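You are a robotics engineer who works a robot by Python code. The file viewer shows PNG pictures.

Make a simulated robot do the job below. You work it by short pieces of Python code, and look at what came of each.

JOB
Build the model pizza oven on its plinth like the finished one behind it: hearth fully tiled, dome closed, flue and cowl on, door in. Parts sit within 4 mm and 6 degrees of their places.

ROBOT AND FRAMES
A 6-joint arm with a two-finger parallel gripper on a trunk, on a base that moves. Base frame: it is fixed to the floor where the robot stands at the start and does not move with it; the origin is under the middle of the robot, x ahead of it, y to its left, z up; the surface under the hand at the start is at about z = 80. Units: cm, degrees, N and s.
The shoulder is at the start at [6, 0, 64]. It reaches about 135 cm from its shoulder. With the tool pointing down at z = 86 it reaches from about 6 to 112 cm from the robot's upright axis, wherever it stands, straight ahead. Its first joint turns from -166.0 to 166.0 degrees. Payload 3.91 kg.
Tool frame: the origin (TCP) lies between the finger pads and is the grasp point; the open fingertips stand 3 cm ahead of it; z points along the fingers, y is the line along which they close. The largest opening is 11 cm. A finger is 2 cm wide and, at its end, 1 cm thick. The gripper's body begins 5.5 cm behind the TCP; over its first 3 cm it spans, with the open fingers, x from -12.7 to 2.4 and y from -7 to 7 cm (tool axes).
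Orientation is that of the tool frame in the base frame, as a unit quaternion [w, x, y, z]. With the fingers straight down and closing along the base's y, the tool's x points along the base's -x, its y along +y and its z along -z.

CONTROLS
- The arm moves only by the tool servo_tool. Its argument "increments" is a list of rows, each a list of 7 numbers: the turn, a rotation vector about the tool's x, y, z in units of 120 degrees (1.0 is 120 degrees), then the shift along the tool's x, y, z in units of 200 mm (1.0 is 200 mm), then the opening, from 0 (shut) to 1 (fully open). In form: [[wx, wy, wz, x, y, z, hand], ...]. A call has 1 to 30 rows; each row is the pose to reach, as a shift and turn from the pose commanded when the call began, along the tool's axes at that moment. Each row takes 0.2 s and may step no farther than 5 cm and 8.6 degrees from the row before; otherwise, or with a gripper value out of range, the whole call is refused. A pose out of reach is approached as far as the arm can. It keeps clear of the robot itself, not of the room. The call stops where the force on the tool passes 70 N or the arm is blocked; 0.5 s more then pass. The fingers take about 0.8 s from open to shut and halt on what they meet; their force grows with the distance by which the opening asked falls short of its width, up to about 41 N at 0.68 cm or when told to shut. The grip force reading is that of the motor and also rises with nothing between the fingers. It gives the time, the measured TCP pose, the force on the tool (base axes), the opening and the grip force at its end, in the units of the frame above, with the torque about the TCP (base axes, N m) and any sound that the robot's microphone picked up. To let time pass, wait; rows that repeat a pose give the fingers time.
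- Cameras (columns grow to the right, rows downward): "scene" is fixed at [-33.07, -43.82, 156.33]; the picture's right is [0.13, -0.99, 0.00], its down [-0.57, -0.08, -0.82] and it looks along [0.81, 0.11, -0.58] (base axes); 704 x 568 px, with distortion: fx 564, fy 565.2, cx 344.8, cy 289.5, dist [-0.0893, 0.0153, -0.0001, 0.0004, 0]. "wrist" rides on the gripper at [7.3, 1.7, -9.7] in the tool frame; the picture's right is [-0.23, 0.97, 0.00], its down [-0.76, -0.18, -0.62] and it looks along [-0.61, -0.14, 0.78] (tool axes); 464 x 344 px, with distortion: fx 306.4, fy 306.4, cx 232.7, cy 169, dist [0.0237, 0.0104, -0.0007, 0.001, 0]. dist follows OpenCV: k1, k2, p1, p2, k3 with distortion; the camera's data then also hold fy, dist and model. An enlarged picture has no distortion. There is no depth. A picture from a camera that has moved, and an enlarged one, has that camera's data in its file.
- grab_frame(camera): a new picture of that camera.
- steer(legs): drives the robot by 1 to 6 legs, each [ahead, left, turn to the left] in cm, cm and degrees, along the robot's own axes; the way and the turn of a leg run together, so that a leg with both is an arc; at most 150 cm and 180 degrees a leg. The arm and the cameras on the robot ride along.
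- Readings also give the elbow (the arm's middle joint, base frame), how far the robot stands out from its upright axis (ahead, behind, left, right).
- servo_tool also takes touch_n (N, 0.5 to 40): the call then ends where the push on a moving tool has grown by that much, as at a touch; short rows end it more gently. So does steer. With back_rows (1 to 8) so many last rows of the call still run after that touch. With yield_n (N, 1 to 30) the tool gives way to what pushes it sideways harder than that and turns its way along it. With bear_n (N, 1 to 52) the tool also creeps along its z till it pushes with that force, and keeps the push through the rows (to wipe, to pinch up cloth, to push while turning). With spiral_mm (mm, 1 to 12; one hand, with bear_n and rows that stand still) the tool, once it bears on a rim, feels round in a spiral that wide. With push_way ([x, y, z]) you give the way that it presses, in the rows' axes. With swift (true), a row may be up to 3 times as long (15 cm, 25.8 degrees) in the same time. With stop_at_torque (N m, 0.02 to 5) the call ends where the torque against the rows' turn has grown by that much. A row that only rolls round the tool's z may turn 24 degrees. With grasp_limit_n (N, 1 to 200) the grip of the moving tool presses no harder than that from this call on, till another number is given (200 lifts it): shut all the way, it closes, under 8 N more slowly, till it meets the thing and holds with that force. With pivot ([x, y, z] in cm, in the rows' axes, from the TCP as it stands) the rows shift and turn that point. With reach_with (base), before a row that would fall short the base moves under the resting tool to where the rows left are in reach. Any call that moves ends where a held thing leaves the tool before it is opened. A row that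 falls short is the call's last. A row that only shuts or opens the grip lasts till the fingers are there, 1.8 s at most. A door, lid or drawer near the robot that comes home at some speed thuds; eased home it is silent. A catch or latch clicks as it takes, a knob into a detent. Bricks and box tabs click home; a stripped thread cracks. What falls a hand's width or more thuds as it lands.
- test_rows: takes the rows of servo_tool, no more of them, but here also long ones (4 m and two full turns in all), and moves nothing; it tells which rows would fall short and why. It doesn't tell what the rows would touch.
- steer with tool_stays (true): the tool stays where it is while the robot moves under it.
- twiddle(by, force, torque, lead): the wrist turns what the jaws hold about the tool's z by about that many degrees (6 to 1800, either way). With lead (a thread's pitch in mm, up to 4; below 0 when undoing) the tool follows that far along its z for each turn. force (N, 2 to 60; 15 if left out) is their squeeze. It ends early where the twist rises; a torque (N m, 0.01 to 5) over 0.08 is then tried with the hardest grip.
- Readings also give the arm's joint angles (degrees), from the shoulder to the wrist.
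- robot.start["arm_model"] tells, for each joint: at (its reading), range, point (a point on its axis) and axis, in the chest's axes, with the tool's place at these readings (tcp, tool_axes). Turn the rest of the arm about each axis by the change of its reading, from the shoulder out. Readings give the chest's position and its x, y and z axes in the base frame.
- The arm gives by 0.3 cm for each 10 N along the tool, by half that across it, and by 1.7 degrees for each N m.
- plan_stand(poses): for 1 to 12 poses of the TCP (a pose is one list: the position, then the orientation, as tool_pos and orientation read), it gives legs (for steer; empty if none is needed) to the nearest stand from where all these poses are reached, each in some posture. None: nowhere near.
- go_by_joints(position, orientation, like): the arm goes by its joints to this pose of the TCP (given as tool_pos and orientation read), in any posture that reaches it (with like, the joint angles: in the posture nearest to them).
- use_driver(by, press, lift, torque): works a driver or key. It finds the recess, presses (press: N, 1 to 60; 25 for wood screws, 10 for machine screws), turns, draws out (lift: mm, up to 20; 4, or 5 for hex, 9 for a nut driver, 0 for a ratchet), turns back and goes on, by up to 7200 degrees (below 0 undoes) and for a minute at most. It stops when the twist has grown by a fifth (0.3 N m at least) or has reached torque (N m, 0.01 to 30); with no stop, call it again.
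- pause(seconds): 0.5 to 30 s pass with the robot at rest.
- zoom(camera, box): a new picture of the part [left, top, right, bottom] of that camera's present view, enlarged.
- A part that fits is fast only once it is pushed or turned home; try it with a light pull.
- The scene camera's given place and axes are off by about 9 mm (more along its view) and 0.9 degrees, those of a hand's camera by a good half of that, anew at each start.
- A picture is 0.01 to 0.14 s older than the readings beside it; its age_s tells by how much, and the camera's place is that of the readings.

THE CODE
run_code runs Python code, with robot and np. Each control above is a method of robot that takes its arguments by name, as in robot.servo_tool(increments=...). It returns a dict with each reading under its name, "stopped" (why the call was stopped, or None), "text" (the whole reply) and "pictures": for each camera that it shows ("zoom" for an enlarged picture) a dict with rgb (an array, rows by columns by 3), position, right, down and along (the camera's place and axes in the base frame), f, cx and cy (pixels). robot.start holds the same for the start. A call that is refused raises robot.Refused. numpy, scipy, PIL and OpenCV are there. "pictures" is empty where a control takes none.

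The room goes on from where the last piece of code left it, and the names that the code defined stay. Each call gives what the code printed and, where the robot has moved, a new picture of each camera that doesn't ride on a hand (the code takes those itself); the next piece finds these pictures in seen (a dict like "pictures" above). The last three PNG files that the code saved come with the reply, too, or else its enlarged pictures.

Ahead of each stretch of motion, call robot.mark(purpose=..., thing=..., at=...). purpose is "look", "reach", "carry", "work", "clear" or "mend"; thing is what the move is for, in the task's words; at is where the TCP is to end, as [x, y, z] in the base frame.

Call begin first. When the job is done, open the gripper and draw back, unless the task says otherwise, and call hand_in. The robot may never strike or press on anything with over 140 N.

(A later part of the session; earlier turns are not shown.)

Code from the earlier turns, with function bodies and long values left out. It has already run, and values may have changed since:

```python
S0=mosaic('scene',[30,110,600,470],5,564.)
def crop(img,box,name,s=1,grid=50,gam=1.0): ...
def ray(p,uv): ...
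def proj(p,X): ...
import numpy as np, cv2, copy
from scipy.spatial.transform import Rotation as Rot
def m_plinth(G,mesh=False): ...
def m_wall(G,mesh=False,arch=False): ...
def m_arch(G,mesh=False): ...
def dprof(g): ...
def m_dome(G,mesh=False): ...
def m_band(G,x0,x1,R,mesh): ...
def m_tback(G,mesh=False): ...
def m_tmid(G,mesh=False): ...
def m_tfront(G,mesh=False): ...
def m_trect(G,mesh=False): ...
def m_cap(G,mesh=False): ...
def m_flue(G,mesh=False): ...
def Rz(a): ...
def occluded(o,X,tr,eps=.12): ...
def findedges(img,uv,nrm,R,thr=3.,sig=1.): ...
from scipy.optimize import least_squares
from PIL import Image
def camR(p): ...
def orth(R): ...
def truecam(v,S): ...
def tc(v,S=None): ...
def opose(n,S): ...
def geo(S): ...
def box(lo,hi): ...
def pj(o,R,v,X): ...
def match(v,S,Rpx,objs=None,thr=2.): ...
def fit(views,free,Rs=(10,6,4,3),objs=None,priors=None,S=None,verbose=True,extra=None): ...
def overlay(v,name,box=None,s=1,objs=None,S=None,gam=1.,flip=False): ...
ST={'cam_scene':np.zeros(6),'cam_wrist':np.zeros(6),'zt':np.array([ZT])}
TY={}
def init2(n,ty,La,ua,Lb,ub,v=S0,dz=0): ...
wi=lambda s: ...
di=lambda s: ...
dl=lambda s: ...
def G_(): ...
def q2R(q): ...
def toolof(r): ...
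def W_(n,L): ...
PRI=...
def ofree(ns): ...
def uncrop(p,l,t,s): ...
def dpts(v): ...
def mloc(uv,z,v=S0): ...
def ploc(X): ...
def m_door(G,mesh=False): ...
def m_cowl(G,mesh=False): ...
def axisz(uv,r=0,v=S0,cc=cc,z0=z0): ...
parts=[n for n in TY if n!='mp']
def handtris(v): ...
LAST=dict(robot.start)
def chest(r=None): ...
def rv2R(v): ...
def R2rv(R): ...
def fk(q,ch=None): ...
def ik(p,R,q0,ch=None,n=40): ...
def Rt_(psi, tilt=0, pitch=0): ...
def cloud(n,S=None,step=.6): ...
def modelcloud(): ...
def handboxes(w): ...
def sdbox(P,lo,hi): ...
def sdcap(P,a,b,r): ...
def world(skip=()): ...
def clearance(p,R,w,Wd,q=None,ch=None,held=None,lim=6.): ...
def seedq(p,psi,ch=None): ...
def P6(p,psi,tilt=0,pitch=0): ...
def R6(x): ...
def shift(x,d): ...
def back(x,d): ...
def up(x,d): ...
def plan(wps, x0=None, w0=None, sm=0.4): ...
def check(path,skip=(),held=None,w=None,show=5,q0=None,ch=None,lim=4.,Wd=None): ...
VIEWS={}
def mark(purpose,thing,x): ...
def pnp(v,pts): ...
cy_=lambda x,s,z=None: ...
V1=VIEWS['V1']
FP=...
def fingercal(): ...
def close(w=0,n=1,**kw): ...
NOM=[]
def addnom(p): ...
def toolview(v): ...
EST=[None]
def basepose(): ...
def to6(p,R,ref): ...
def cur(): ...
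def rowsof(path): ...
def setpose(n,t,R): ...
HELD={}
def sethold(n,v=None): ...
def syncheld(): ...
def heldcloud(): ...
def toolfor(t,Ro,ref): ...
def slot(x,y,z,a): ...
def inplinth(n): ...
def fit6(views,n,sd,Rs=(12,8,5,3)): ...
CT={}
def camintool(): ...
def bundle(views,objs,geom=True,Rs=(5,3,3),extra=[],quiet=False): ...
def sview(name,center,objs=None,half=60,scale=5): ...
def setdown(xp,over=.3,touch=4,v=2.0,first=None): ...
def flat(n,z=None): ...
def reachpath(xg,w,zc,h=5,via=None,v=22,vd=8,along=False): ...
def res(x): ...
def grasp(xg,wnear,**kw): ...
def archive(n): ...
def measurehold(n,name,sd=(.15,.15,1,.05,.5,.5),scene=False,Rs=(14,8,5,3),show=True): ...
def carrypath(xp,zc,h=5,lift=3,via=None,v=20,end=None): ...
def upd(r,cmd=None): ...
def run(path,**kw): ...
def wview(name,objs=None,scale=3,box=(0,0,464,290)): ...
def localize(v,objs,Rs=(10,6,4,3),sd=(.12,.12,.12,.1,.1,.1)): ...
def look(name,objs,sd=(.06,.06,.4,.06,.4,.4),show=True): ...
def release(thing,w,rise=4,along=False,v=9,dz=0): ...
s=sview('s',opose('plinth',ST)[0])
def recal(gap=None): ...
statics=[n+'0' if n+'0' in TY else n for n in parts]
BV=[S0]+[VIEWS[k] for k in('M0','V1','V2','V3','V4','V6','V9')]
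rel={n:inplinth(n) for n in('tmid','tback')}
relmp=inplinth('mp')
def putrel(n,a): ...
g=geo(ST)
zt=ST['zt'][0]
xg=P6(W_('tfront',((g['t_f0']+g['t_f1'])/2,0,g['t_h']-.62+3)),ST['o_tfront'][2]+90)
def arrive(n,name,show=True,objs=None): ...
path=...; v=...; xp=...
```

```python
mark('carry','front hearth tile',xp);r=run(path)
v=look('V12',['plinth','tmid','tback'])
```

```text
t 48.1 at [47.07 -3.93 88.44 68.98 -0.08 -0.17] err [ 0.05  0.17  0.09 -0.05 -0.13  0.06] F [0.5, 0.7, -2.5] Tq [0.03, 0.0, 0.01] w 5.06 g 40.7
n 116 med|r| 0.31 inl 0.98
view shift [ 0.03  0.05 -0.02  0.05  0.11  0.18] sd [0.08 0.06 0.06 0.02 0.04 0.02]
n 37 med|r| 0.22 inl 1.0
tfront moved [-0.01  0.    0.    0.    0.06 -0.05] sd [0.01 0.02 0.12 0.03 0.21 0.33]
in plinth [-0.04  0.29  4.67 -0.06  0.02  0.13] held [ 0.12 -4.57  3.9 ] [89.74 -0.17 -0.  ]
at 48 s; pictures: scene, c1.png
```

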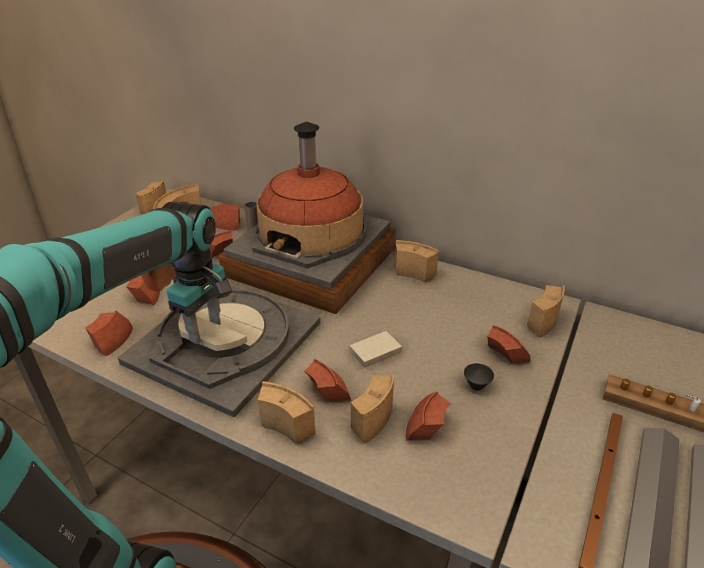

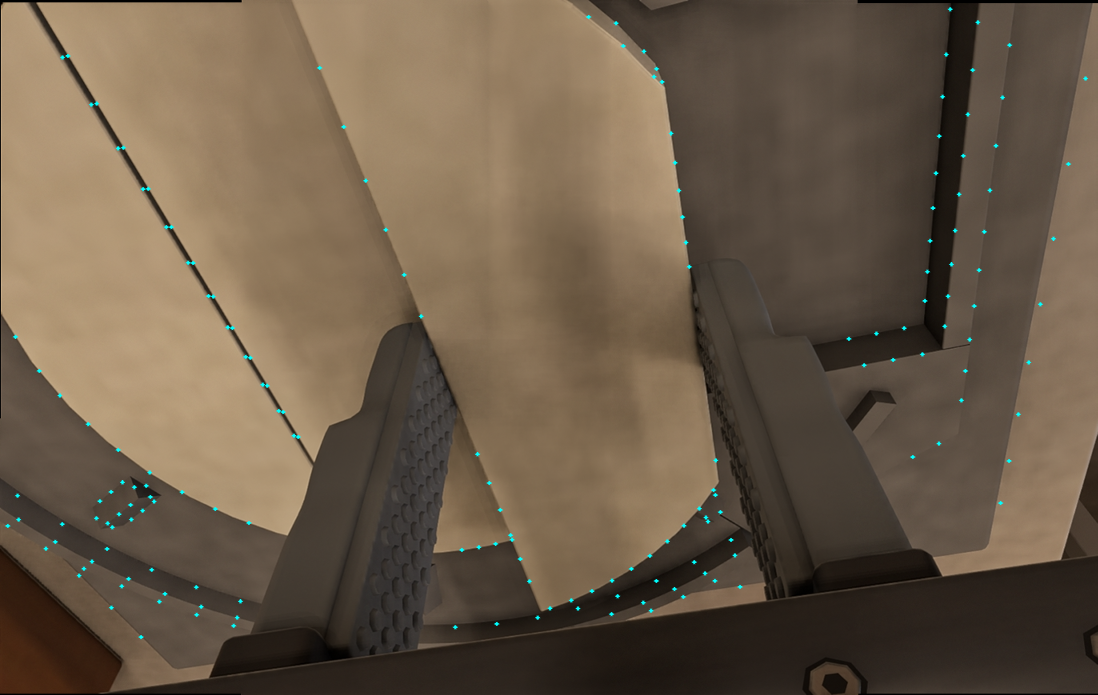

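```python
def lower(xp,h,v=4,**kw):
    x0=cur();d=x0[2]-xp[2];return run(plan([(up(xp,h+.35*(d-h)),0,v),(up(xp,h),0,v)],sm=.2),**kw)
xp=toolfor(*slot(0,0,g['p_hs'],0),69)
r=lower(xp,1.75,v=2.5)
v=look('V13',['plinth','tmid','tback'],show=False);Image.fromarray(v['rgb'][::3,::3]).save('c1.png')
```

```text
t 49.1 at [47.05 -4.15 87.59 68.95 -0.12 -0.16] err [ 0.01 -0.05 -0.12 -0.06 -0.12  0.01] F [0.5, 0.6, -1.3] Tq [-0.02, -0.03, 0.0] w 5.06 g 40.9
n 118 med|r| 0.26 inl 0.99
view shift [-0.04  0.06 -0.06 -0.03  0.    0.06] sd [0.08 0.05 0.05 0.02 0.03 0.01]
n 36 med|r| 0.19 inl 1.0
tfront moved [ 0.   -0.   -0.    0.01  0.   -0.03] sd [0.01 0.02 0.12 0.03 0.21 0.33]
in plinth [-0.02 -0.08  3.7  -0.12 -0.06  0.13] held [ 0.12 -4.57  3.89] [89.74 -0.16 -0.03]
at 49 s; pictures: scene, c1.png
```

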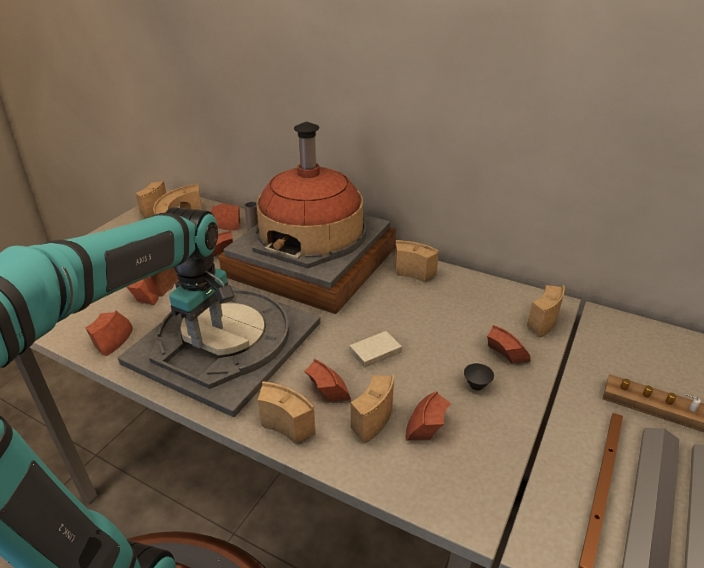

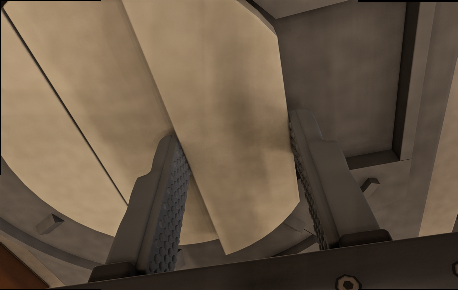

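```python
xp=toolfor(*slot(.02,0,2.8,0),69)
r=setdown(xp,over=0,first=.7)
if inplinth('tfront')[2]<3.0:
    r=release('front hearth tile',6.4,4,dz=.03);flat('tfront',g['p_hs']);HELD.clear()
    v=wview('V14');localize(v,['plinth','tmid','tback']);fit([v],ofree(['tfront']),Rs=(8,5,3),objs=['tfront']);print(inplinth('tfront'));overlay(v,'c1',[0,0,1400,900],.8)
    xg=P6(W_('trect',(0,0,g['t_h']-.62+3)),ST['o_trect'][2]);print(xg)
    path=reachpath(xg,10.8,zt+11);check(path,show=8)
```

```text
t 50.3 at [47.03 -4.16 86.75 69.27  0.05 -0.27] err [-0.03 -0.05  0.01  0.25  0.08 -0.11] F [-0.2, 0.2, -2.1] Tq [0.01, 0.02, 0.01] w 5.06 g 41.0
in plinth [ 0.02 -0.03  2.82  0.25  0.11 -0.08]
t 52.7 at [47.02 -4.16 90.66 69.36  0.05 -0.3 ] err [-0.01 -0.01 -0.12  0.1   0.01 -0.03] F [-0.4, 0.1, 0.4] Tq [0.01, 0.01, -0.04] w 6.44 g 0.0
n 183 med|r| 0.2 inl 0.99
view shift [-0.04 -0.03  0.01  0.02  0.03  0.03] sd [0.08 0.06 0.05 0.02 0.03 0.02]
n 41 med|r| 0.32 inl 1.0
[0.02 0.02 2.02 0.38 0.   0.  ]
[ 52.14 -37.05  83.99  38.32   0.     0.  ]
rows 14 ikerr 0.01 jmargin [125.  68.  24. 164.  42.  93.] | f+/table 0.95@13, f-/table 0.95@13, f-/trect 0.96@12, f+/trect 0.96@12, F+/trect 2.02@13, F-/trect 2.02@13, over/model 3.04@13, F+/table 3.35@13
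at 53 s; pictures: scene, c1.png
```

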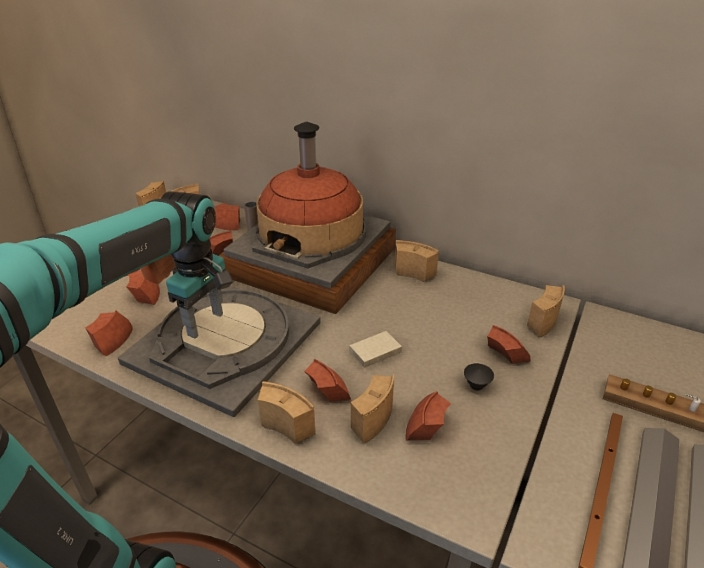

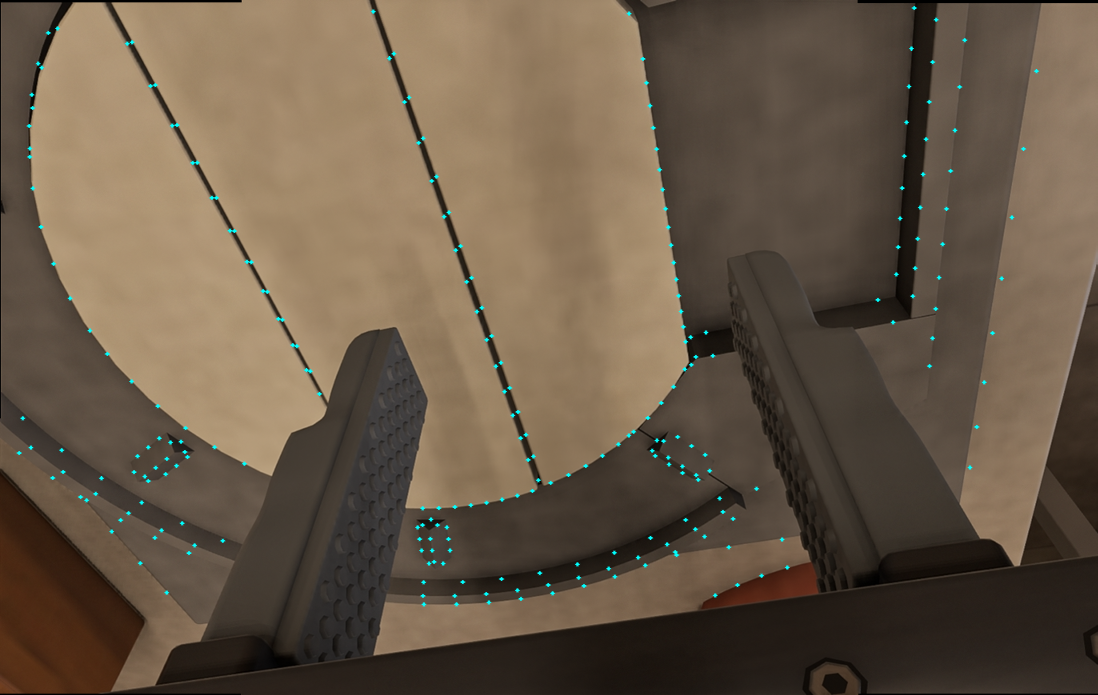

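```python
def arrive(n,name,show=True,objs=None):
    v=wview(name);localize(v,objs or [n],Rs=(18,12,6,3),sd=(.1,.1,.1,.15,.15,.1))
    if show: overlay(v,'c2',[0,0,1400,900],.6)
    return v
mark('reach','threshold hearth tile',xg);r=run(path)
v=arrive('trect','V15');print(cur()-xg)
archive('trect')
if np.abs(cur()-xg)[:3].max()<.4:
    r=grasp(xg,9.8);v=measurehold('trect','V16')
    xp=toolfor(*slot(-10.16,0,g['p_hs'],0),-20);print(xp)
    path=carrypath(xp,zt+11.5,h=5.5,end=2.2);check(path,skip=['trect'],held=heldcloud(),w=8.9,show=8)
```

```text
t 56.7 at [ 52.08 -36.96  84.07  38.33  -0.08   0.08] err [-0.06  0.09  0.08  0.   -0.08  0.08] F [0.0, -0.1, 0.4] Tq [0.0, -0.03, -0.01] w 10.84 g 0.1
n 52 med|r| 0.36 inl 0.9
view shift [-0.03 -0.01  0.04  0.05 -0.08 -0.01] sd [0.09 0.09 0.09 0.02 0.03 0.02]
[-0.01  0.01  0.07  0.05 -0.05  0.09]
t 58.2 at [ 52.05 -37.08  83.91  38.    -0.08  -0.2 ] err [-0.09 -0.03 -0.08 -0.32 -0.08 -0.2 ] F [-0.5, 0.1, -0.4] Tq [0.0, 0.0, -0.01] w 8.83 g 40.4 mean force: [0.03, -0.06, 0.15]
n 43 med|r| 0.14 inl 0.93
trect moved [-0.08  0.01 -0.05 -0.01  0.08  0.09] sd [0.02 0.01 0.21 0.02 0.34 0.24]
held [-0.02  0.02  3.88] [-0.27  0.    0.29]
[ 41.72  -2.25  85.94 -20.99  -0.    -0.29]
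rows 16 ikerr 0.0 jmargin [125.  62.  17. 164.  39.  95.] | held/tfront 0.66@15, held/plinth 1.01@15, f-/table 1.36@0, f+/table 1.37@0, f-/plinth 1.88@15, f+/plinth 1.88@15, f+/tfront 2.56@15, f-/tfront 2.6@15
at 58 s; pictures: scene, c2.png, c1.png
```

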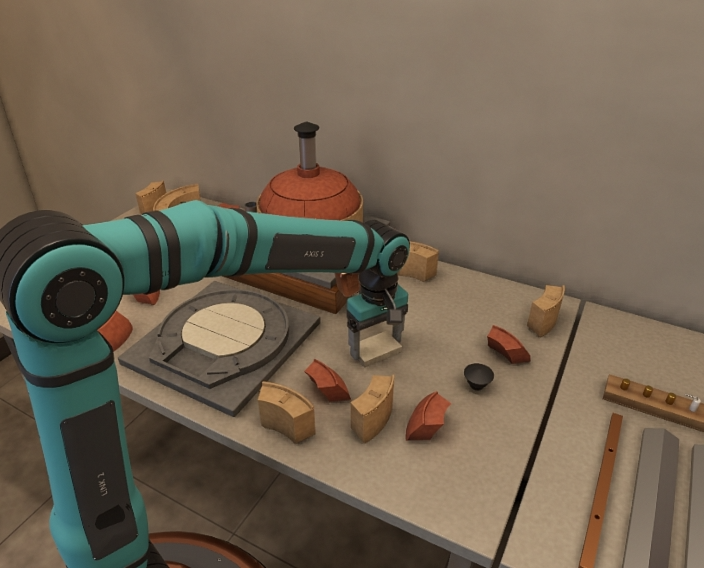

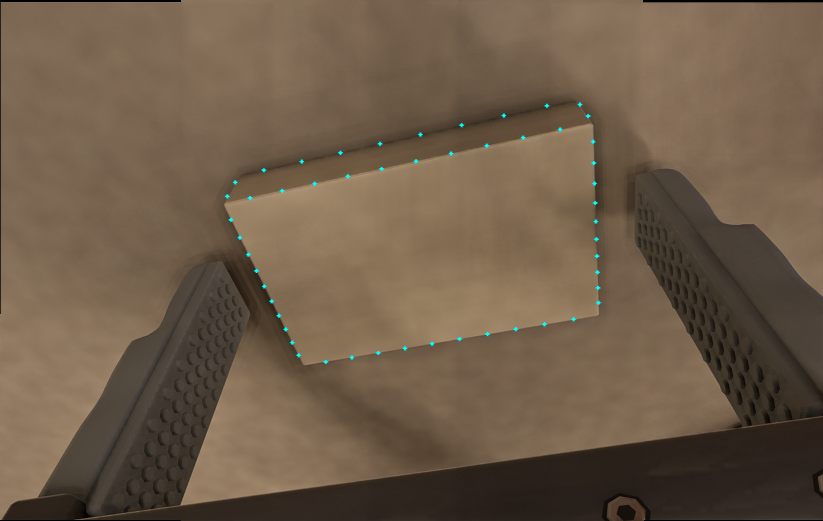

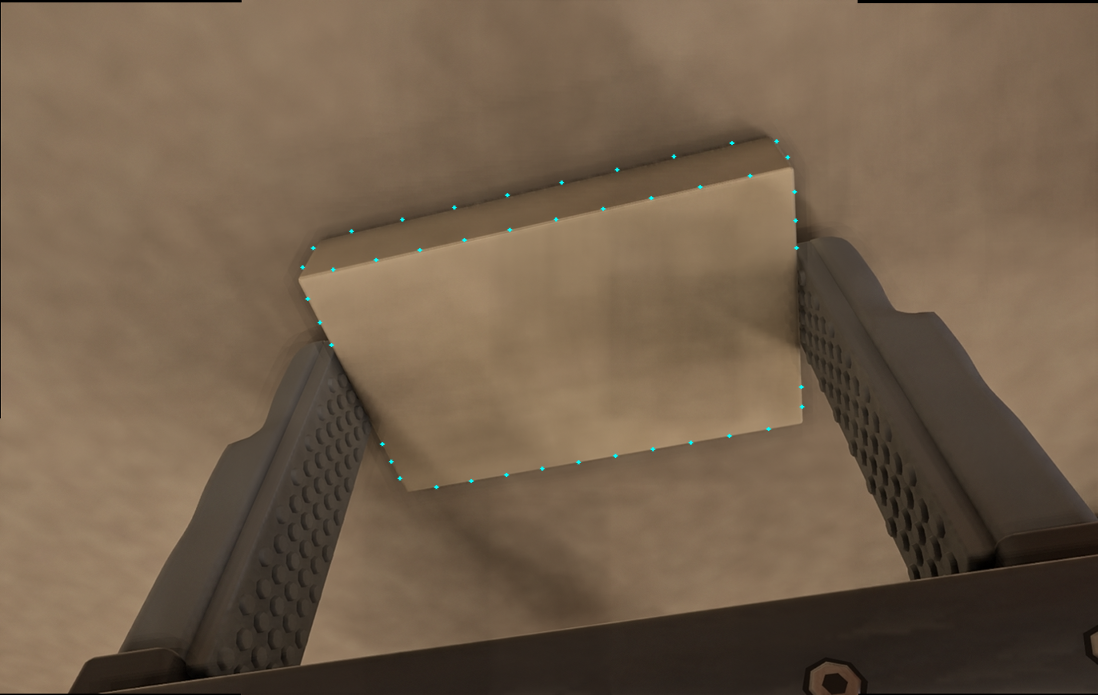

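```python
mark('carry','threshold hearth tile',xp);r=run(path)
v=look('V17',['plinth','tmid','tback','tfront'])
```

```text
t 62.6 at [ 41.74  -2.34  88.12 -20.84   0.23  -0.35] err [ 0.02 -0.09 -0.02  0.15  0.23 -0.06] F [0.2, -0.1, -1.5] Tq [-0.03, -0.02, 0.0] w 8.83 g 40.5
n 134 med|r| 0.26 inl 0.94
view shift [-0.1  -0.02  0.01  0.02 -0.09 -0.07] sd [0.08 0.08 0.06 0.02 0.03 0.02]
n 43 med|r| 0.38 inl 0.77
trect moved [ 0.01 -0.   -0.01  0.    0.06  0.07] sd [0.02 0.01 0.19 0.02 0.32 0.25]
in plinth [-10.04  -0.19   4.15   0.14  -0.26  -0.05] held [-0.02  0.02  3.87] [-0.25  0.06  0.36]
at 63 s; pictures: scene, c1.png
```

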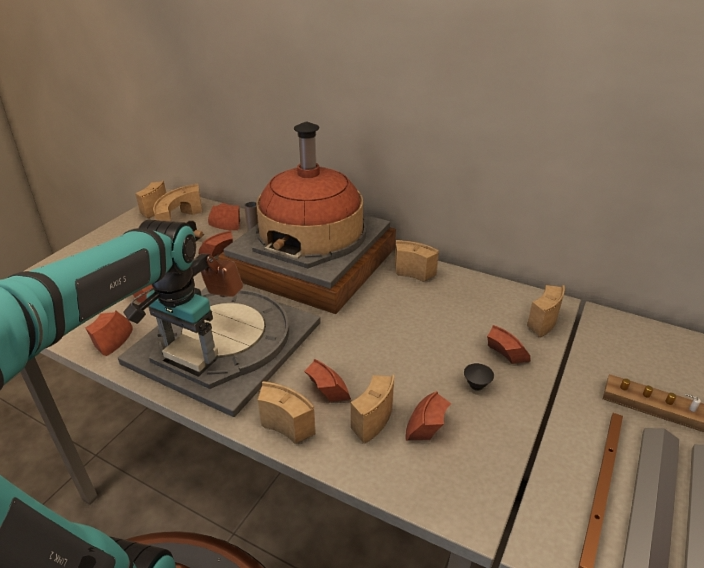

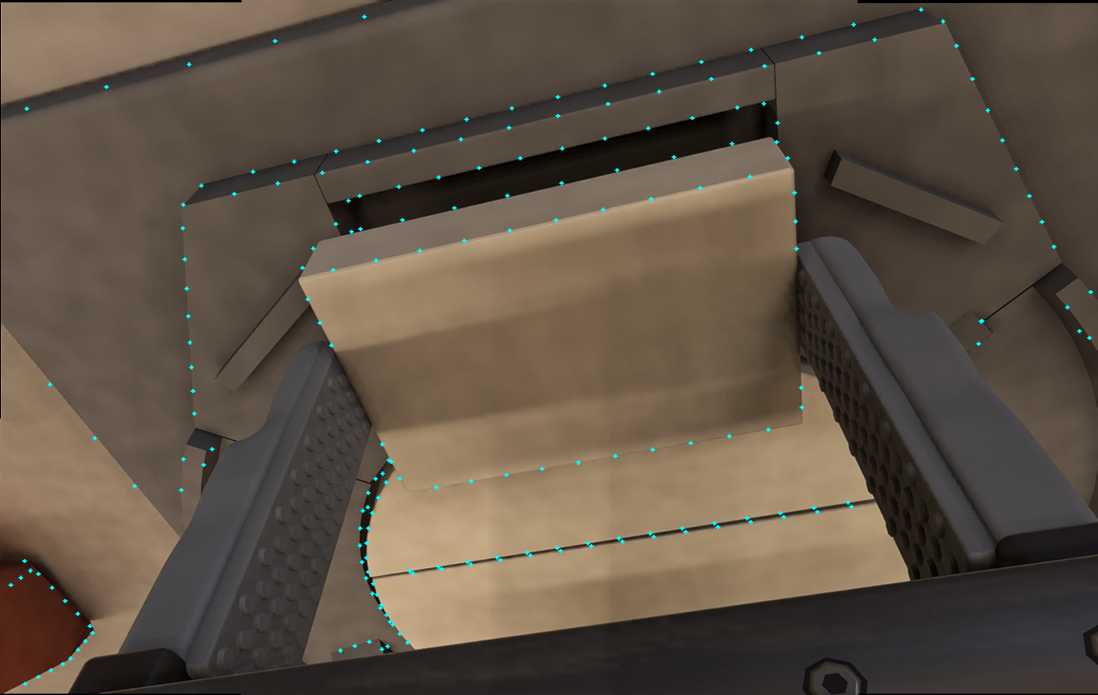

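```python
xp=toolfor(*slot(-10.18,0,g['p_hs'],0),-20)
r=lower(xp,1.45,v=2.5)
v=look('V18',['plinth','tmid','tback','tfront'],show=False);Image.fromarray(v['rgb'][::3,::3]).save('c1.png')
e=inplinth('trect')
if abs(e[1])<.12 and abs(e[0]+10.18)<.15:
    xp=toolfor(*slot(-10.18,0,2.45,0),-20);r=setdown(xp,over=0,first=.85)
```

```text
t 63.6 at [ 41.58  -2.17  87.3  -20.83  -0.17  -0.45] err [-0.11  0.07 -0.08  0.15 -0.22 -0.1 ] F [-0.4, -1.2, -0.8] Tq [-0.01, 0.0, -0.01] w 8.83 g 40.8
n 122 med|r| 0.24 inl 0.94
view shift [-0.   -0.06 -0.02  0.    0.01  0.01] sd [0.09 0.08 0.06 0.02 0.03 0.02]
n 42 med|r| 0.25 inl 0.74
trect moved [-0.    0.    0.02 -0.   -0.02  0.08] sd [0.02 0.01 0.18 0.02 0.31 0.23]
in plinth [-10.29   0.05   3.4    0.15   0.22  -0.07] held [-0.02  0.02  3.88] [-0.28  0.04  0.44]
t 64.9 at [ 41.67  -2.21  86.32 -21.21  -0.15  -0.51] err [-0.02  0.02 -0.05 -0.21 -0.18 -0.07] F [0.0, 0.3, -0.8] Tq [0.03, 0.02, 0.0] w 8.83 g 40.5
in plinth [-10.2    0.03   2.4   -0.21   0.18  -0.07]
at 65 s; pictures: scene, c1.png
```

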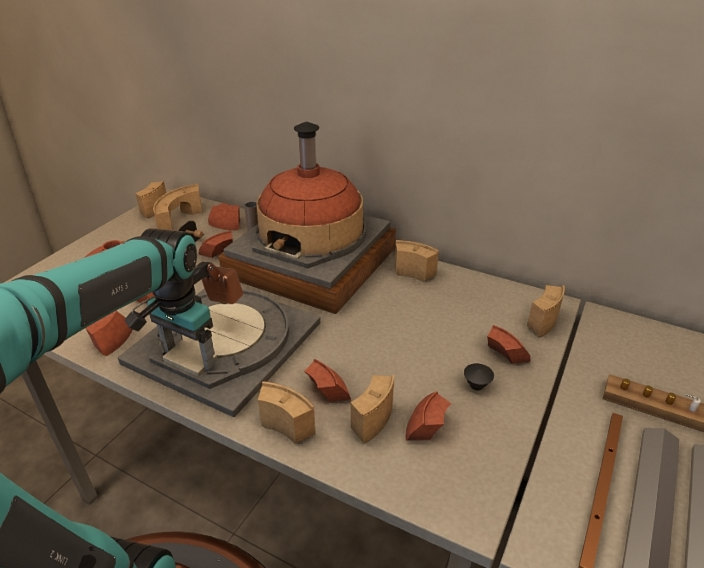

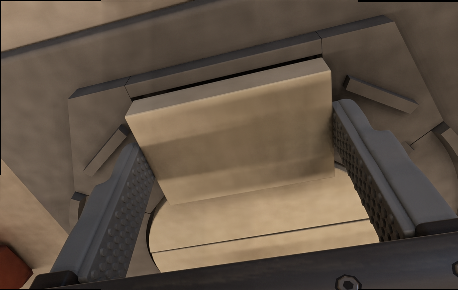

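```python
r=release('threshold hearth tile',9.7,4,dz=.03);flat('trect',g['p_hs']);HELD.clear()
v=wview('V19');localize(v,['plinth','tmid','tback']);fit([v],ofree(['trect','tfront']),Rs=(8,5,3),objs=['trect','tfront']);print(inplinth('trect'),inplinth('tfront'));overlay(v,'c1',[0,0,1400,900],.8)
def wallimg(v,x,ys,zs):
    t,R=opose('plinth',ST);Y,Zz=np.meshgrid(ys,zs);uv=proj(tc(v),np.c_[0*Y.ravel()+x,Y.ravel(),Zz.ravel()]@R.T+t).astype(np.float32)
    gI=cv2.GaussianBlur(v['rgb'].astype(np.float32).mean(2),(0,0),2.5);a=cv2.remap(gI,uv[:,0].reshape(Y.shape),uv[:,1].reshape(Y.shape),cv2.INTER_LINEAR,borderValue=np.nan);return a
crop(V1['rgb'],[1000,0,1372,700],'c2',1.3,0,gam=.5)
t_,R_=opose('plinth',ST)
for x in(50.5,52,54):
    for uv in[(1200,20),(1360,20),(1200,400),(1360,600)]:
        o,d=ray(tc(V1),uv);ol=ploc(o);dl=R_.T@d;print(x,uv,(ol+dl*(x-ol[0])/dl[0]).round(1),end='; ')
    print()
```

```text
t 67.0 at [ 41.62  -2.14  90.4  -21.28  -0.03  -0.43] err [-0.05  0.07  0.05 -0.07  0.11  0.07] F [-0.7, 0.4, 0.7] Tq [-0.02, 0.0, 0.02] w 9.74 g 0.0
n 186 med|r| 0.28 inl 0.97
view shift [-0.05 -0.03 -0.04  0.07 -0.02 -0.  ] sd [0.07 0.07 0.05 0.02 0.03 0.02]
n 89 med|r| 0.14 inl 0.99
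[-10.17   0.04   2.02  -0.26   0.     0.  ] [0.02 0.03 2.02 0.32 0.   0.  ]
50.5 (1200, 20) [ 50.5 -39.2   2.7]; 50.5 (1360, 20) [ 50.5 -38.3   7.4]; 50.5 (1200, 400) [ 50.5 -45.3   6.3]; 50.5 (1360, 600) [ 50.5 -45.3  11.9]; 
52 (1200, 20) [ 52.  -39.9  -0.5]; 52 (1360, 20) [ 52.  -38.9   5. ]; 52 (1200, 400) [ 52.  -47.    3.8]; 52 (1360, 600) [ 52.  -47.   10.3]; 
54 (1200, 20) [ 54.  -40.9  -4.6]; 54 (1360, 20) [ 54.  -39.7   1.8]; 54 (1200, 400) [ 54.  -49.3   0.4]; 54 (1360, 600) [ 54.  -49.3   8.1];
at 67 s; pictures: scene, c1.png, c2.png
```

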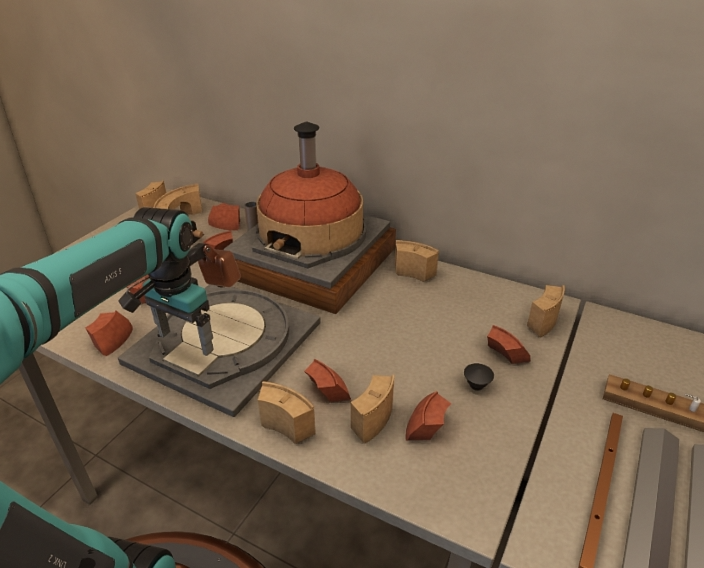

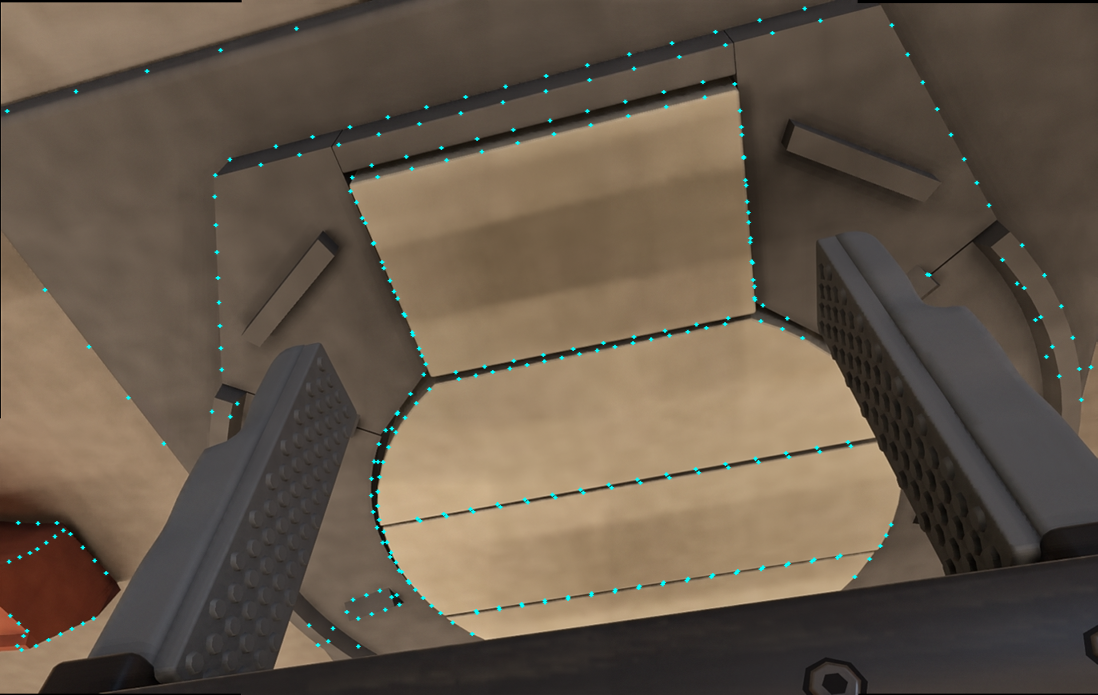

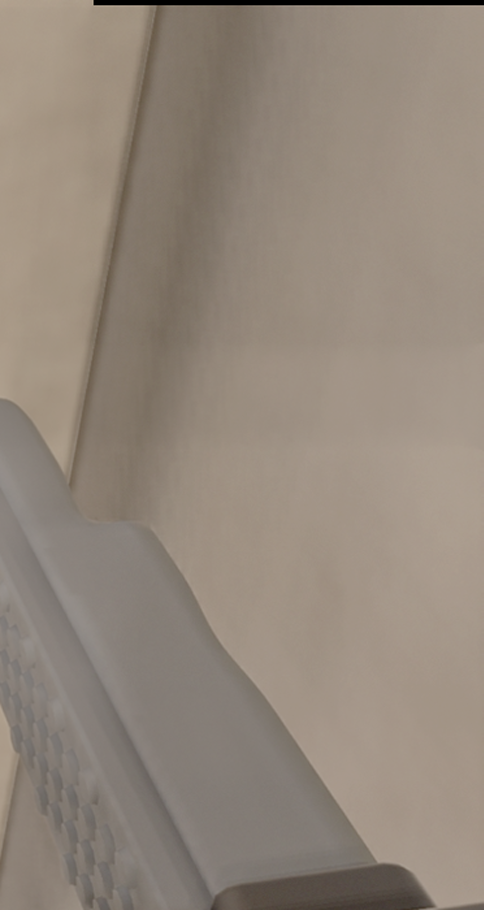

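```python
WALLX=51.5
RW=(np.sqrt(g['w_ri']**2-1)+g['w_ro'])/2;ZW=7.2
def wgrasp(t,R,side,ref=0):
    yaw=np.degrees(np.arctan2(R[1,0],R[0,0]));psi=yaw+90*side;psi+=360*np.round((ref-psi)/360);return P6(t+R@[RW,0,ZW],psi)
def chk1(x,w,skip=(),ch=None,show=4,Wd=None):
    return check(np.array([np.r_[x,w]]),skip=skip,q0=ik(x[:3],R6(x),seedq(x[:3],x[3],ch),ch)[0],ch=ch,show=show,Wd=Wd)
for n,al,opts in[('w1',2,[(-1,-114)]),('w3',1,[(-1,-108),(1,72)]),('w2',0,[(1,-24),(-1,-204)]),('w4',-1,[(1,-30),(-1,-210)])]:
    for side,ref in opts:
        x=wgrasp(*opose(n,ST),side,ref);print(n,side,x);chk1(x,6,[n])
        y=wgrasp(*slot(0,0,g['p_hr'],al*360/7),side,x[3]+60);print('   place',y);chk1(y,5.2,[n])
```

```text
w1 -1 [  30.69  -23.63   87.24 -114.53    0.      0.  ]
rows 1 ikerr 0.0 jmargin [121.  61.  16. 164.  43. 101.] | f+/d1 3.07@0, F+/d1 3.23@0
   place [52.71  4.6  90.46 -7.87  0.    0.  ]
rows 1 ikerr 0.0 jmargin [158.  73.  29. 164.  43. 158.] | f+/plinth 3.6@0, f-/tmid 3.82@0, f-/tfront 3.83@0
w3 -1 [  81.55  -43.77   87.24 -108.23    0.      0.  ]
rows 1 ikerr 0.0 jmargin [134.  89.  70. 164.  36.  94.] | body/roomwall 2.66@0, cam/model 2.74@0, cam/roomwall 3.86@0, w6/roomwall 3.98@0
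   place [ 60.32  -0.46  90.46 -59.3    0.     0.  ]
rows 1 ikerr 0.01 jmargin [164.  80.  35. 164.  43. 113.] | over/model 3.23@0, f+/plinth 3.6@0, f-/tback 3.82@0, f-/tmid 3.86@0
w3 1 [ 81.55 -43.77  87.24  71.77   0.     0.  ]
rows 1 ikerr 0.0 jmargin [134.  89.  70. 164.  36.  70.] | over/model -0.63@0, body/roomwall 2.66@0, w6/roomwall 3.98@0, fore/roomwall 3.99@0
   place [ 60.32  -0.46  90.46 120.7    0.     0.  ]
rows 1 ikerr 0.01 jmargin [164.  80.  35. 164.  43.  51.] | f-/plinth 3.6@0, f+/tback 3.82@0, f+/tmid 3.86@0
w2 1 [ 33.63 -38.62  87.24 -23.92   0.     0.  ]
rows 1 ikerr 0.0 jmargin [110.  75.  26. 164.  46. 142.] | f-/d2 2.89@0, f+/d1 3.11@0, F+/d1 3.73@0, F-/d2 3.81@0
   place [61.12 -9.57 90.46 69.27  0.    0.  ]
rows 1 ikerr 0.0 jmargin [154.  82.  37. 164.  43.  93.] | f-/plinth 3.6@0, f+/tback 3.82@0
w2 -1 [  33.63  -38.62   87.24 -203.92    0.      0.  ]
rows 1 ikerr 0.0 jmargin [110.  75.  26. 164.  46.  22.] | f+/d2 2.89@0, f-/d1 3.11@0, F-/d1 3.73@0, F+/d2 3.81@0
   place [  61.12   -9.57   90.46 -110.73    0.      0.  ]
rows 1 ikerr 0.0 jmargin [154.  82.  37. 164.  43.  71.] | f+/plinth 3.6@0, f-/tback 3.82@0
w4 1 [ 65.52 -72.7   87.24 -29.68   0.     0.  ]
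rows 1 ikerr 0.0 jmargin [113.  81.  57. 164.  31. 151.] | over/roomwall 0.77@0
   place [ 54.49 -15.87  90.46  17.85   0.     0.  ]
rows 1 ikerr 0.0 jmargin [146.  77.  32. 164.  43. 136.] | over/model 3.24@0, f-/plinth 3.6@0, f+/tback 3.82@0, f+/tmid 3.86@0
w4 -1 [  65.52  -72.7    87.24 -209.68    0.      0.  ]
rows 1 ikerr 0.0 jmargin [113.  81.  57. 164.  31.  13.] | 
   place [  54.49  -15.87   90.46 -162.15    0.      0.  ]
rows 1 ikerr 0.0 jmargin [146.  77.  32. 164.  43.  28.] | f+/plinth 3.6@0, f-/tback 3.82@0, f-/tmid 3.86@0
at 67 s; pictures: none, as the robot has not moved
```

```python
def wgrasp(t,R,side,ref=0,pitch=0,zc=5.7):
    yaw=np.degrees(np.arctan2(R[1,0],R[0,0]));psi=yaw+90*side;psi+=360*np.round((ref-psi)/360);return back(P6(t+R@[RW,0,zc],psi,0,pitch),1.5)
for n,al,side,ref,pit in[('w4',-1,1,-30,-14),('w5',-2,1,-12,-20),('w5',-2,1,-12,-25),('arch',3.5,-1,-16,-10),('arch',3.5,-1,-16,0)]:
    x=wgrasp(*opose(n,ST),side,ref,pit);print(n,side,x);chk1(x,6,[n],show=6);chk1(up(x,10),6,[n])
    y=wgrasp(*slot(0,0,g['p_hr'],al*360/7),side,x[3]+30,pit);print('   place',y);chk1(y,5.2,[n])
xg=wgrasp(*opose('w1',ST),-1,-114)
path=reachpath(xg,6.4,zt+13,h=5.5);check(path,show=8)
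```

```text
w4 1 [ 65.21 -72.52  87.19 -29.68   0.   -14.  ]
rows 1 ikerr 0.0 jmargin [112.  87.  68. 158.  48. 148.] | over/roomwall 2.92@0
rows 1 ikerr 0.0 jmargin [112.  87.  57. 159.  38. 149.] | over/roomwall 2.84@0
   place [ 54.15 -15.98  90.41  17.85   0.   -14.  ]
rows 1 ikerr 0.0 jmargin [142.  73.  28. 154.  54. 128.] | f-/plinth 3.4@0, f+/tback 3.62@0, f+/tmid 3.74@0
w5 1 [104.92  33.14  87.15 -12.73   0.   -20.  ]
rows 1 ikerr 0.0 jmargin [143.  75.  48. 153.  44. 136.] | F-/arch 2.19@0, f-/arch 2.85@0, upper/edge 3.83@0, body/arch 3.88@0, f+/table 3.95@0, f-/table 3.95@0
rows 1 ikerr 0.0 jmargin [143.  73.  33. 153.  32. 139.] | upper/edge 2.66@0
   place [ 45.01 -14.33  90.37 -33.58   0.   -20.  ]
rows 1 ikerr 0.0 jmargin [147.  61.  18. 157.  60. 153.] | f-/plinth 3.35@0, f+/tmid 3.57@0, f+/tfront 3.57@0
w5 1 [104.8   33.17  87.1  -12.73   0.   -25.  ]
rows 1 ikerr 0.0 jmargin [143.  77.  53. 149.  50. 134.] | F-/arch 2.16@0, f-/arch 2.84@0, body/arch 3.44@0, f+/table 3.92@0, f-/table 3.92@0
rows 1 ikerr 0.01 jmargin [143.  76.  39. 150.  39. 137.] | 
   place [ 44.91 -14.27  90.32 -33.58   0.   -25.  ]
rows 1 ikerr 0.0 jmargin [148.  59.  16. 155.  65. 150.] | f-/plinth 3.33@0, f+/tmid 3.54@0, f+/tfront 3.55@0, f+/plinth 3.97@0
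arch -1 [100.31  25.35  87.22 -16.35   0.   -10.  ]
rows 1 ikerr 0.0 jmargin [148.  80.  56. 158.  39. 139.] | F+/w5 2.26@0, f+/w5 2.84@0
rows 1 ikerr 0.0 jmargin [148.  79.  43. 159.  28. 140.] | 
   place [ 41.32  -2.36  90.43  69.27   0.   -10.  ]
rows 1 ikerr 0.0 jmargin [155.  60.  19. 154.  42.  91.] | f-/tfront 3.68@0, f-/trect 3.68@0, f+/trect 3.68@0
arch -1 [100.56  25.28  87.24 -16.35   0.     0.  ]
rows 1 ikerr 0.0 jmargin [149.  76.  48. 164.  27. 141.] | F+/w5 2.25@0, f+/w5 2.86@0, over/roomwall 2.96@0, upper/edge 3.12@0
rows 1 ikerr 0.0 jmargin [149.  73.  32. 164.  14. 141.] | upper/edge 1.76@0, over/roomwall 2.96@0
   place [41.41 -2.11 90.46 69.27  0.    0.  ]
rows 1 ikerr 0.0 jmargin [161.  61.  20. 164.  40.  99.] | f-/tfront 3.83@0, f-/trect 3.83@0, f+/trect 3.83@0
rows 16 ikerr 0.0 jmargin [121.  58.  16. 164.  36. 101.] | F-/w1 1.21@14, f-/w1 1.22@13, f+/w1 1.25@13, F+/w1 1.25@14, f+/d1 2.88@14, F+/d1 3.09@15
at 67 s; pictures: none, as the robot has not moved
```

```python
def pick(n,thing,xg,path,wnear,name,sd=(.15,.15,1,.05,.7,.7),tol=.45):
    mark('reach',thing,xg);r=run(path)
    if r['stopped']: return False
    v=arrive(n,name+'a');print('off',cur()-xg);archive(n)
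    if np.abs(cur()-xg)[:3].max()>tol: return False
    r=grasp(xg,wnear);measurehold(n,name+'b',sd);return True
ok=pick('w1','wall block',xg,path,4.9,'w1')
xp=toolfor(*slot(0,0,g['p_hr'],2*360/7),-8);print(xp)
path=carrypath(xp,zt+14,h=4.5,lift=4,end=1.5);check(path,skip=['w1'],held=heldcloud(),w=3.9,show=8)
```

```text
t 70.6 at [  30.76  -23.6    87.19 -114.33    0.12   -0.25] err [ 0.07  0.04 -0.05  0.2   0.12 -0.25] F [0.7, 0.2, 0.8] Tq [-0.02, 0.02, 0.01] w 6.42 g 0.0
n 90 med|r| 0.49 inl 0.89
view shift [ 0.02  0.02  0.01 -0.08 -0.05  0.05] sd [0.09 0.09 0.07 0.02 0.02 0.02]
off [-0.01 -0.01 -0.01  0.21  0.15 -0.24]
t 72.1 at [  30.75  -23.65   87.25 -114.68    0.08    0.23] err [ 0.06 -0.02  0.01 -0.15  0.08  0.23] F [-0.4, 0.4, -0.1] Tq [-0.02, -0.09, 0.02] w 3.94 g 41.3 mean force: [-0.4, 0.37, 0.28]
n 80 med|r| 0.54 inl 0.78
w1 moved [ 0.09 -0.04  0.12  0.01 -0.26 -0.07] sd [0.05 0.03 0.11 0.03 0.21 0.26]
held [ -0.06 -10.49   7.22] [-90.27  -0.48  -0.15]
[52.75  4.56 90.45 -8.13  0.15  0.48]
rows 19 ikerr 0.0 jmargin [120.  60.  16. 164.  35. 101.] | held/plinth 0.95@18, held/tmid 1.13@18, held/tfront 1.15@18, held/tback 1.99@18, held/trect 3.28@18
at 72 s; pictures: scene, c2.png, c1.png
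```

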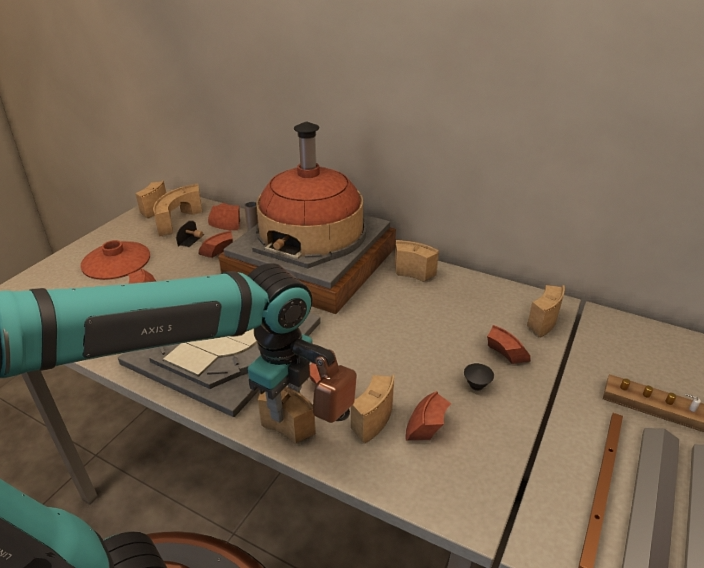

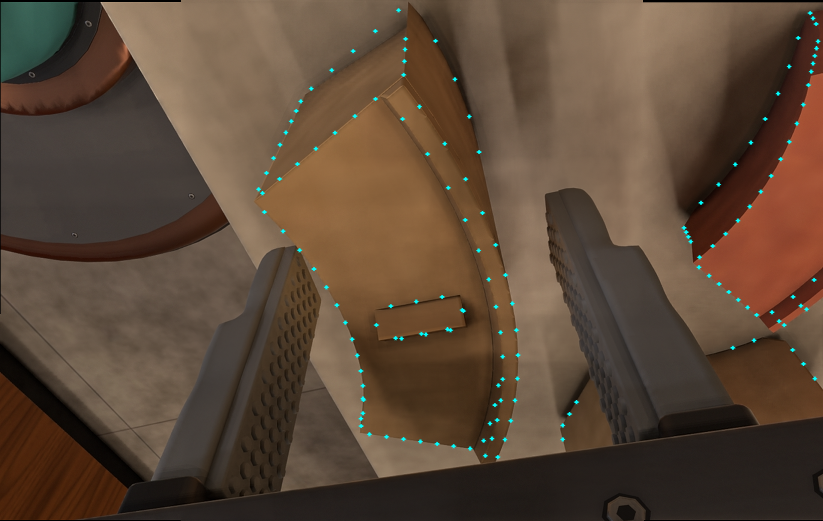

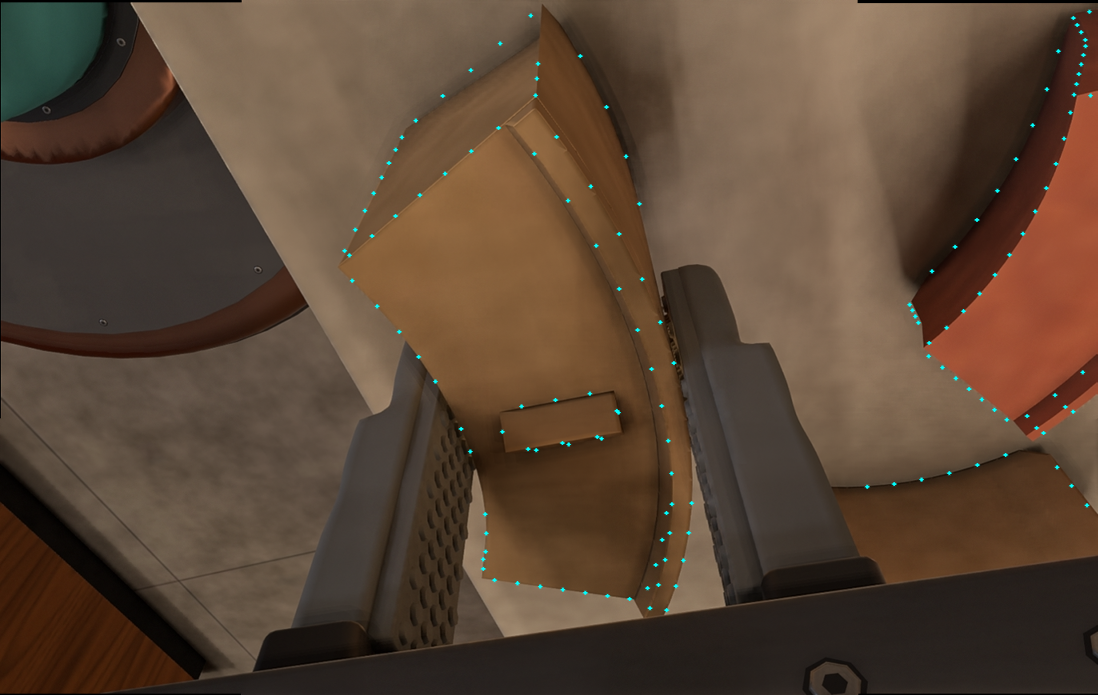

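```python
TILES=['tmid','tback','tfront','trect']
mark('carry','wall block',xp);r=run(path)
v=look('w1c',['plinth']+TILES)
```

```text
t 76.3 at [52.79  4.57 91.96 -8.23  0.33  0.52] err [ 0.04  0.01  0.01 -0.1   0.18  0.04] F [0.4, 0.1, -5.5] Tq [-0.02, 0.02, 0.02] w 3.94 g 40.7
n 142 med|r| 0.24 inl 0.98
view shift [-0.04 -0.08  0.03  0.05  0.06  0.11] sd [0.09 0.09 0.06 0.03 0.03 0.04]
n 77 med|r| 0.46 inl 0.96
w1 moved [-0.02 -0.   -0.05  0.02 -0.01  0.06] sd [0.03 0.03 0.1  0.03 0.16 0.19]
in plinth [  0.06   0.06   4.91 102.74  -0.05   0.27] held [ -0.04 -10.49   7.21] [-90.21  -0.49  -0.09]
at 76 s; pictures: scene, c1.png
```

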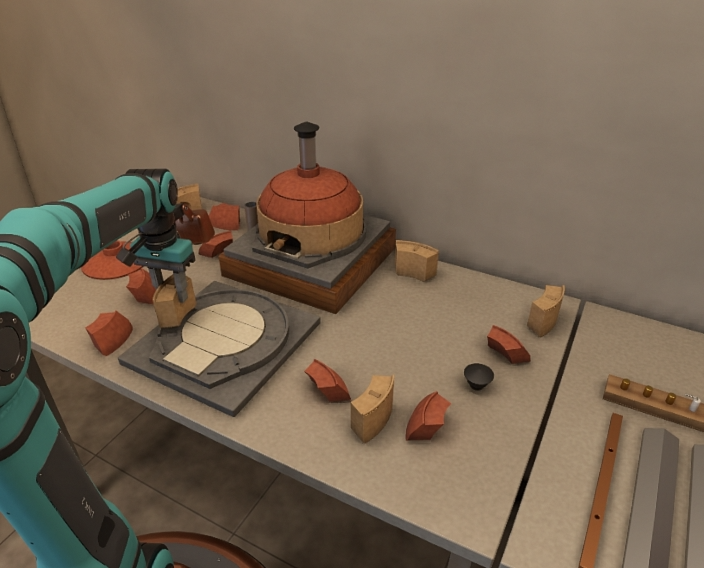

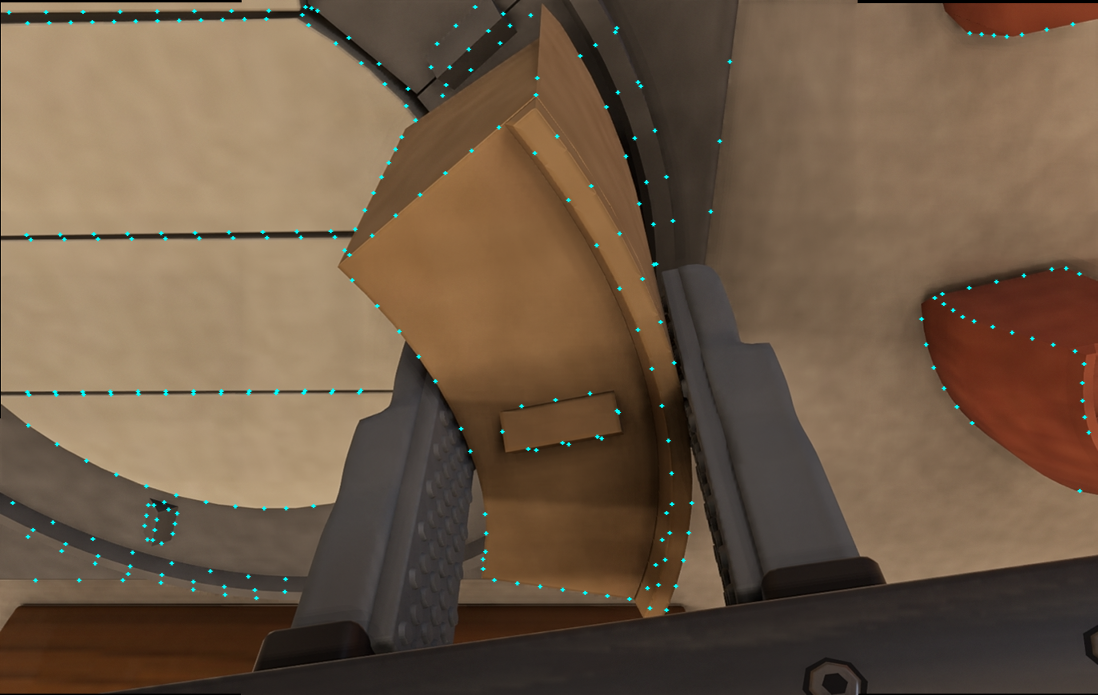

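```python
def ring(k,z,dr=0,dt=0):
    a=k*360/7;d=Rz(np.radians(a))@[dr,dt,0];return slot(d[0],d[1],z,a)
def rerr(n,k,z,rc=10.3):
    a=k*360/7;L=Rz(-np.radians(a))@ploc(W_(n,(rc,0,0)));e=inplinth(n)
    return np.r_[L[0]-rc,L[1],L[2]-z,(e[3]-a+180)%360-180,e[4:6]].round(2)
print(rerr('w1',2,g['p_hr']))
xp=toolfor(*ring(2,g['p_hr'],.08),-8)
r=setdown(xp,touch=6,first=.9);print(rerr('w1',2,g['p_hr']))
```

```text
[ 0.05 -0.09  1.64 -0.12 -0.05  0.27]
STOPPED stopped in row 6: the force on the tool changed by as much as was asked; the commanded pos
t 78.4 at [52.61  4.56 90.46 -8.18 -0.05  0.36] err [-0.16 -0.08  0.31 -0.1  -0.14 -0.13] F [0.5, 0.2, -1.8] Tq [0.03, -0.08, -0.01] w 3.94 g 40.5
in plinth [ -0.14  -0.03   3.2  102.76  -0.13  -0.14]
[-0.    0.13  0.01 -0.1  -0.13 -0.14]
at 78 s; pictures: scene
```

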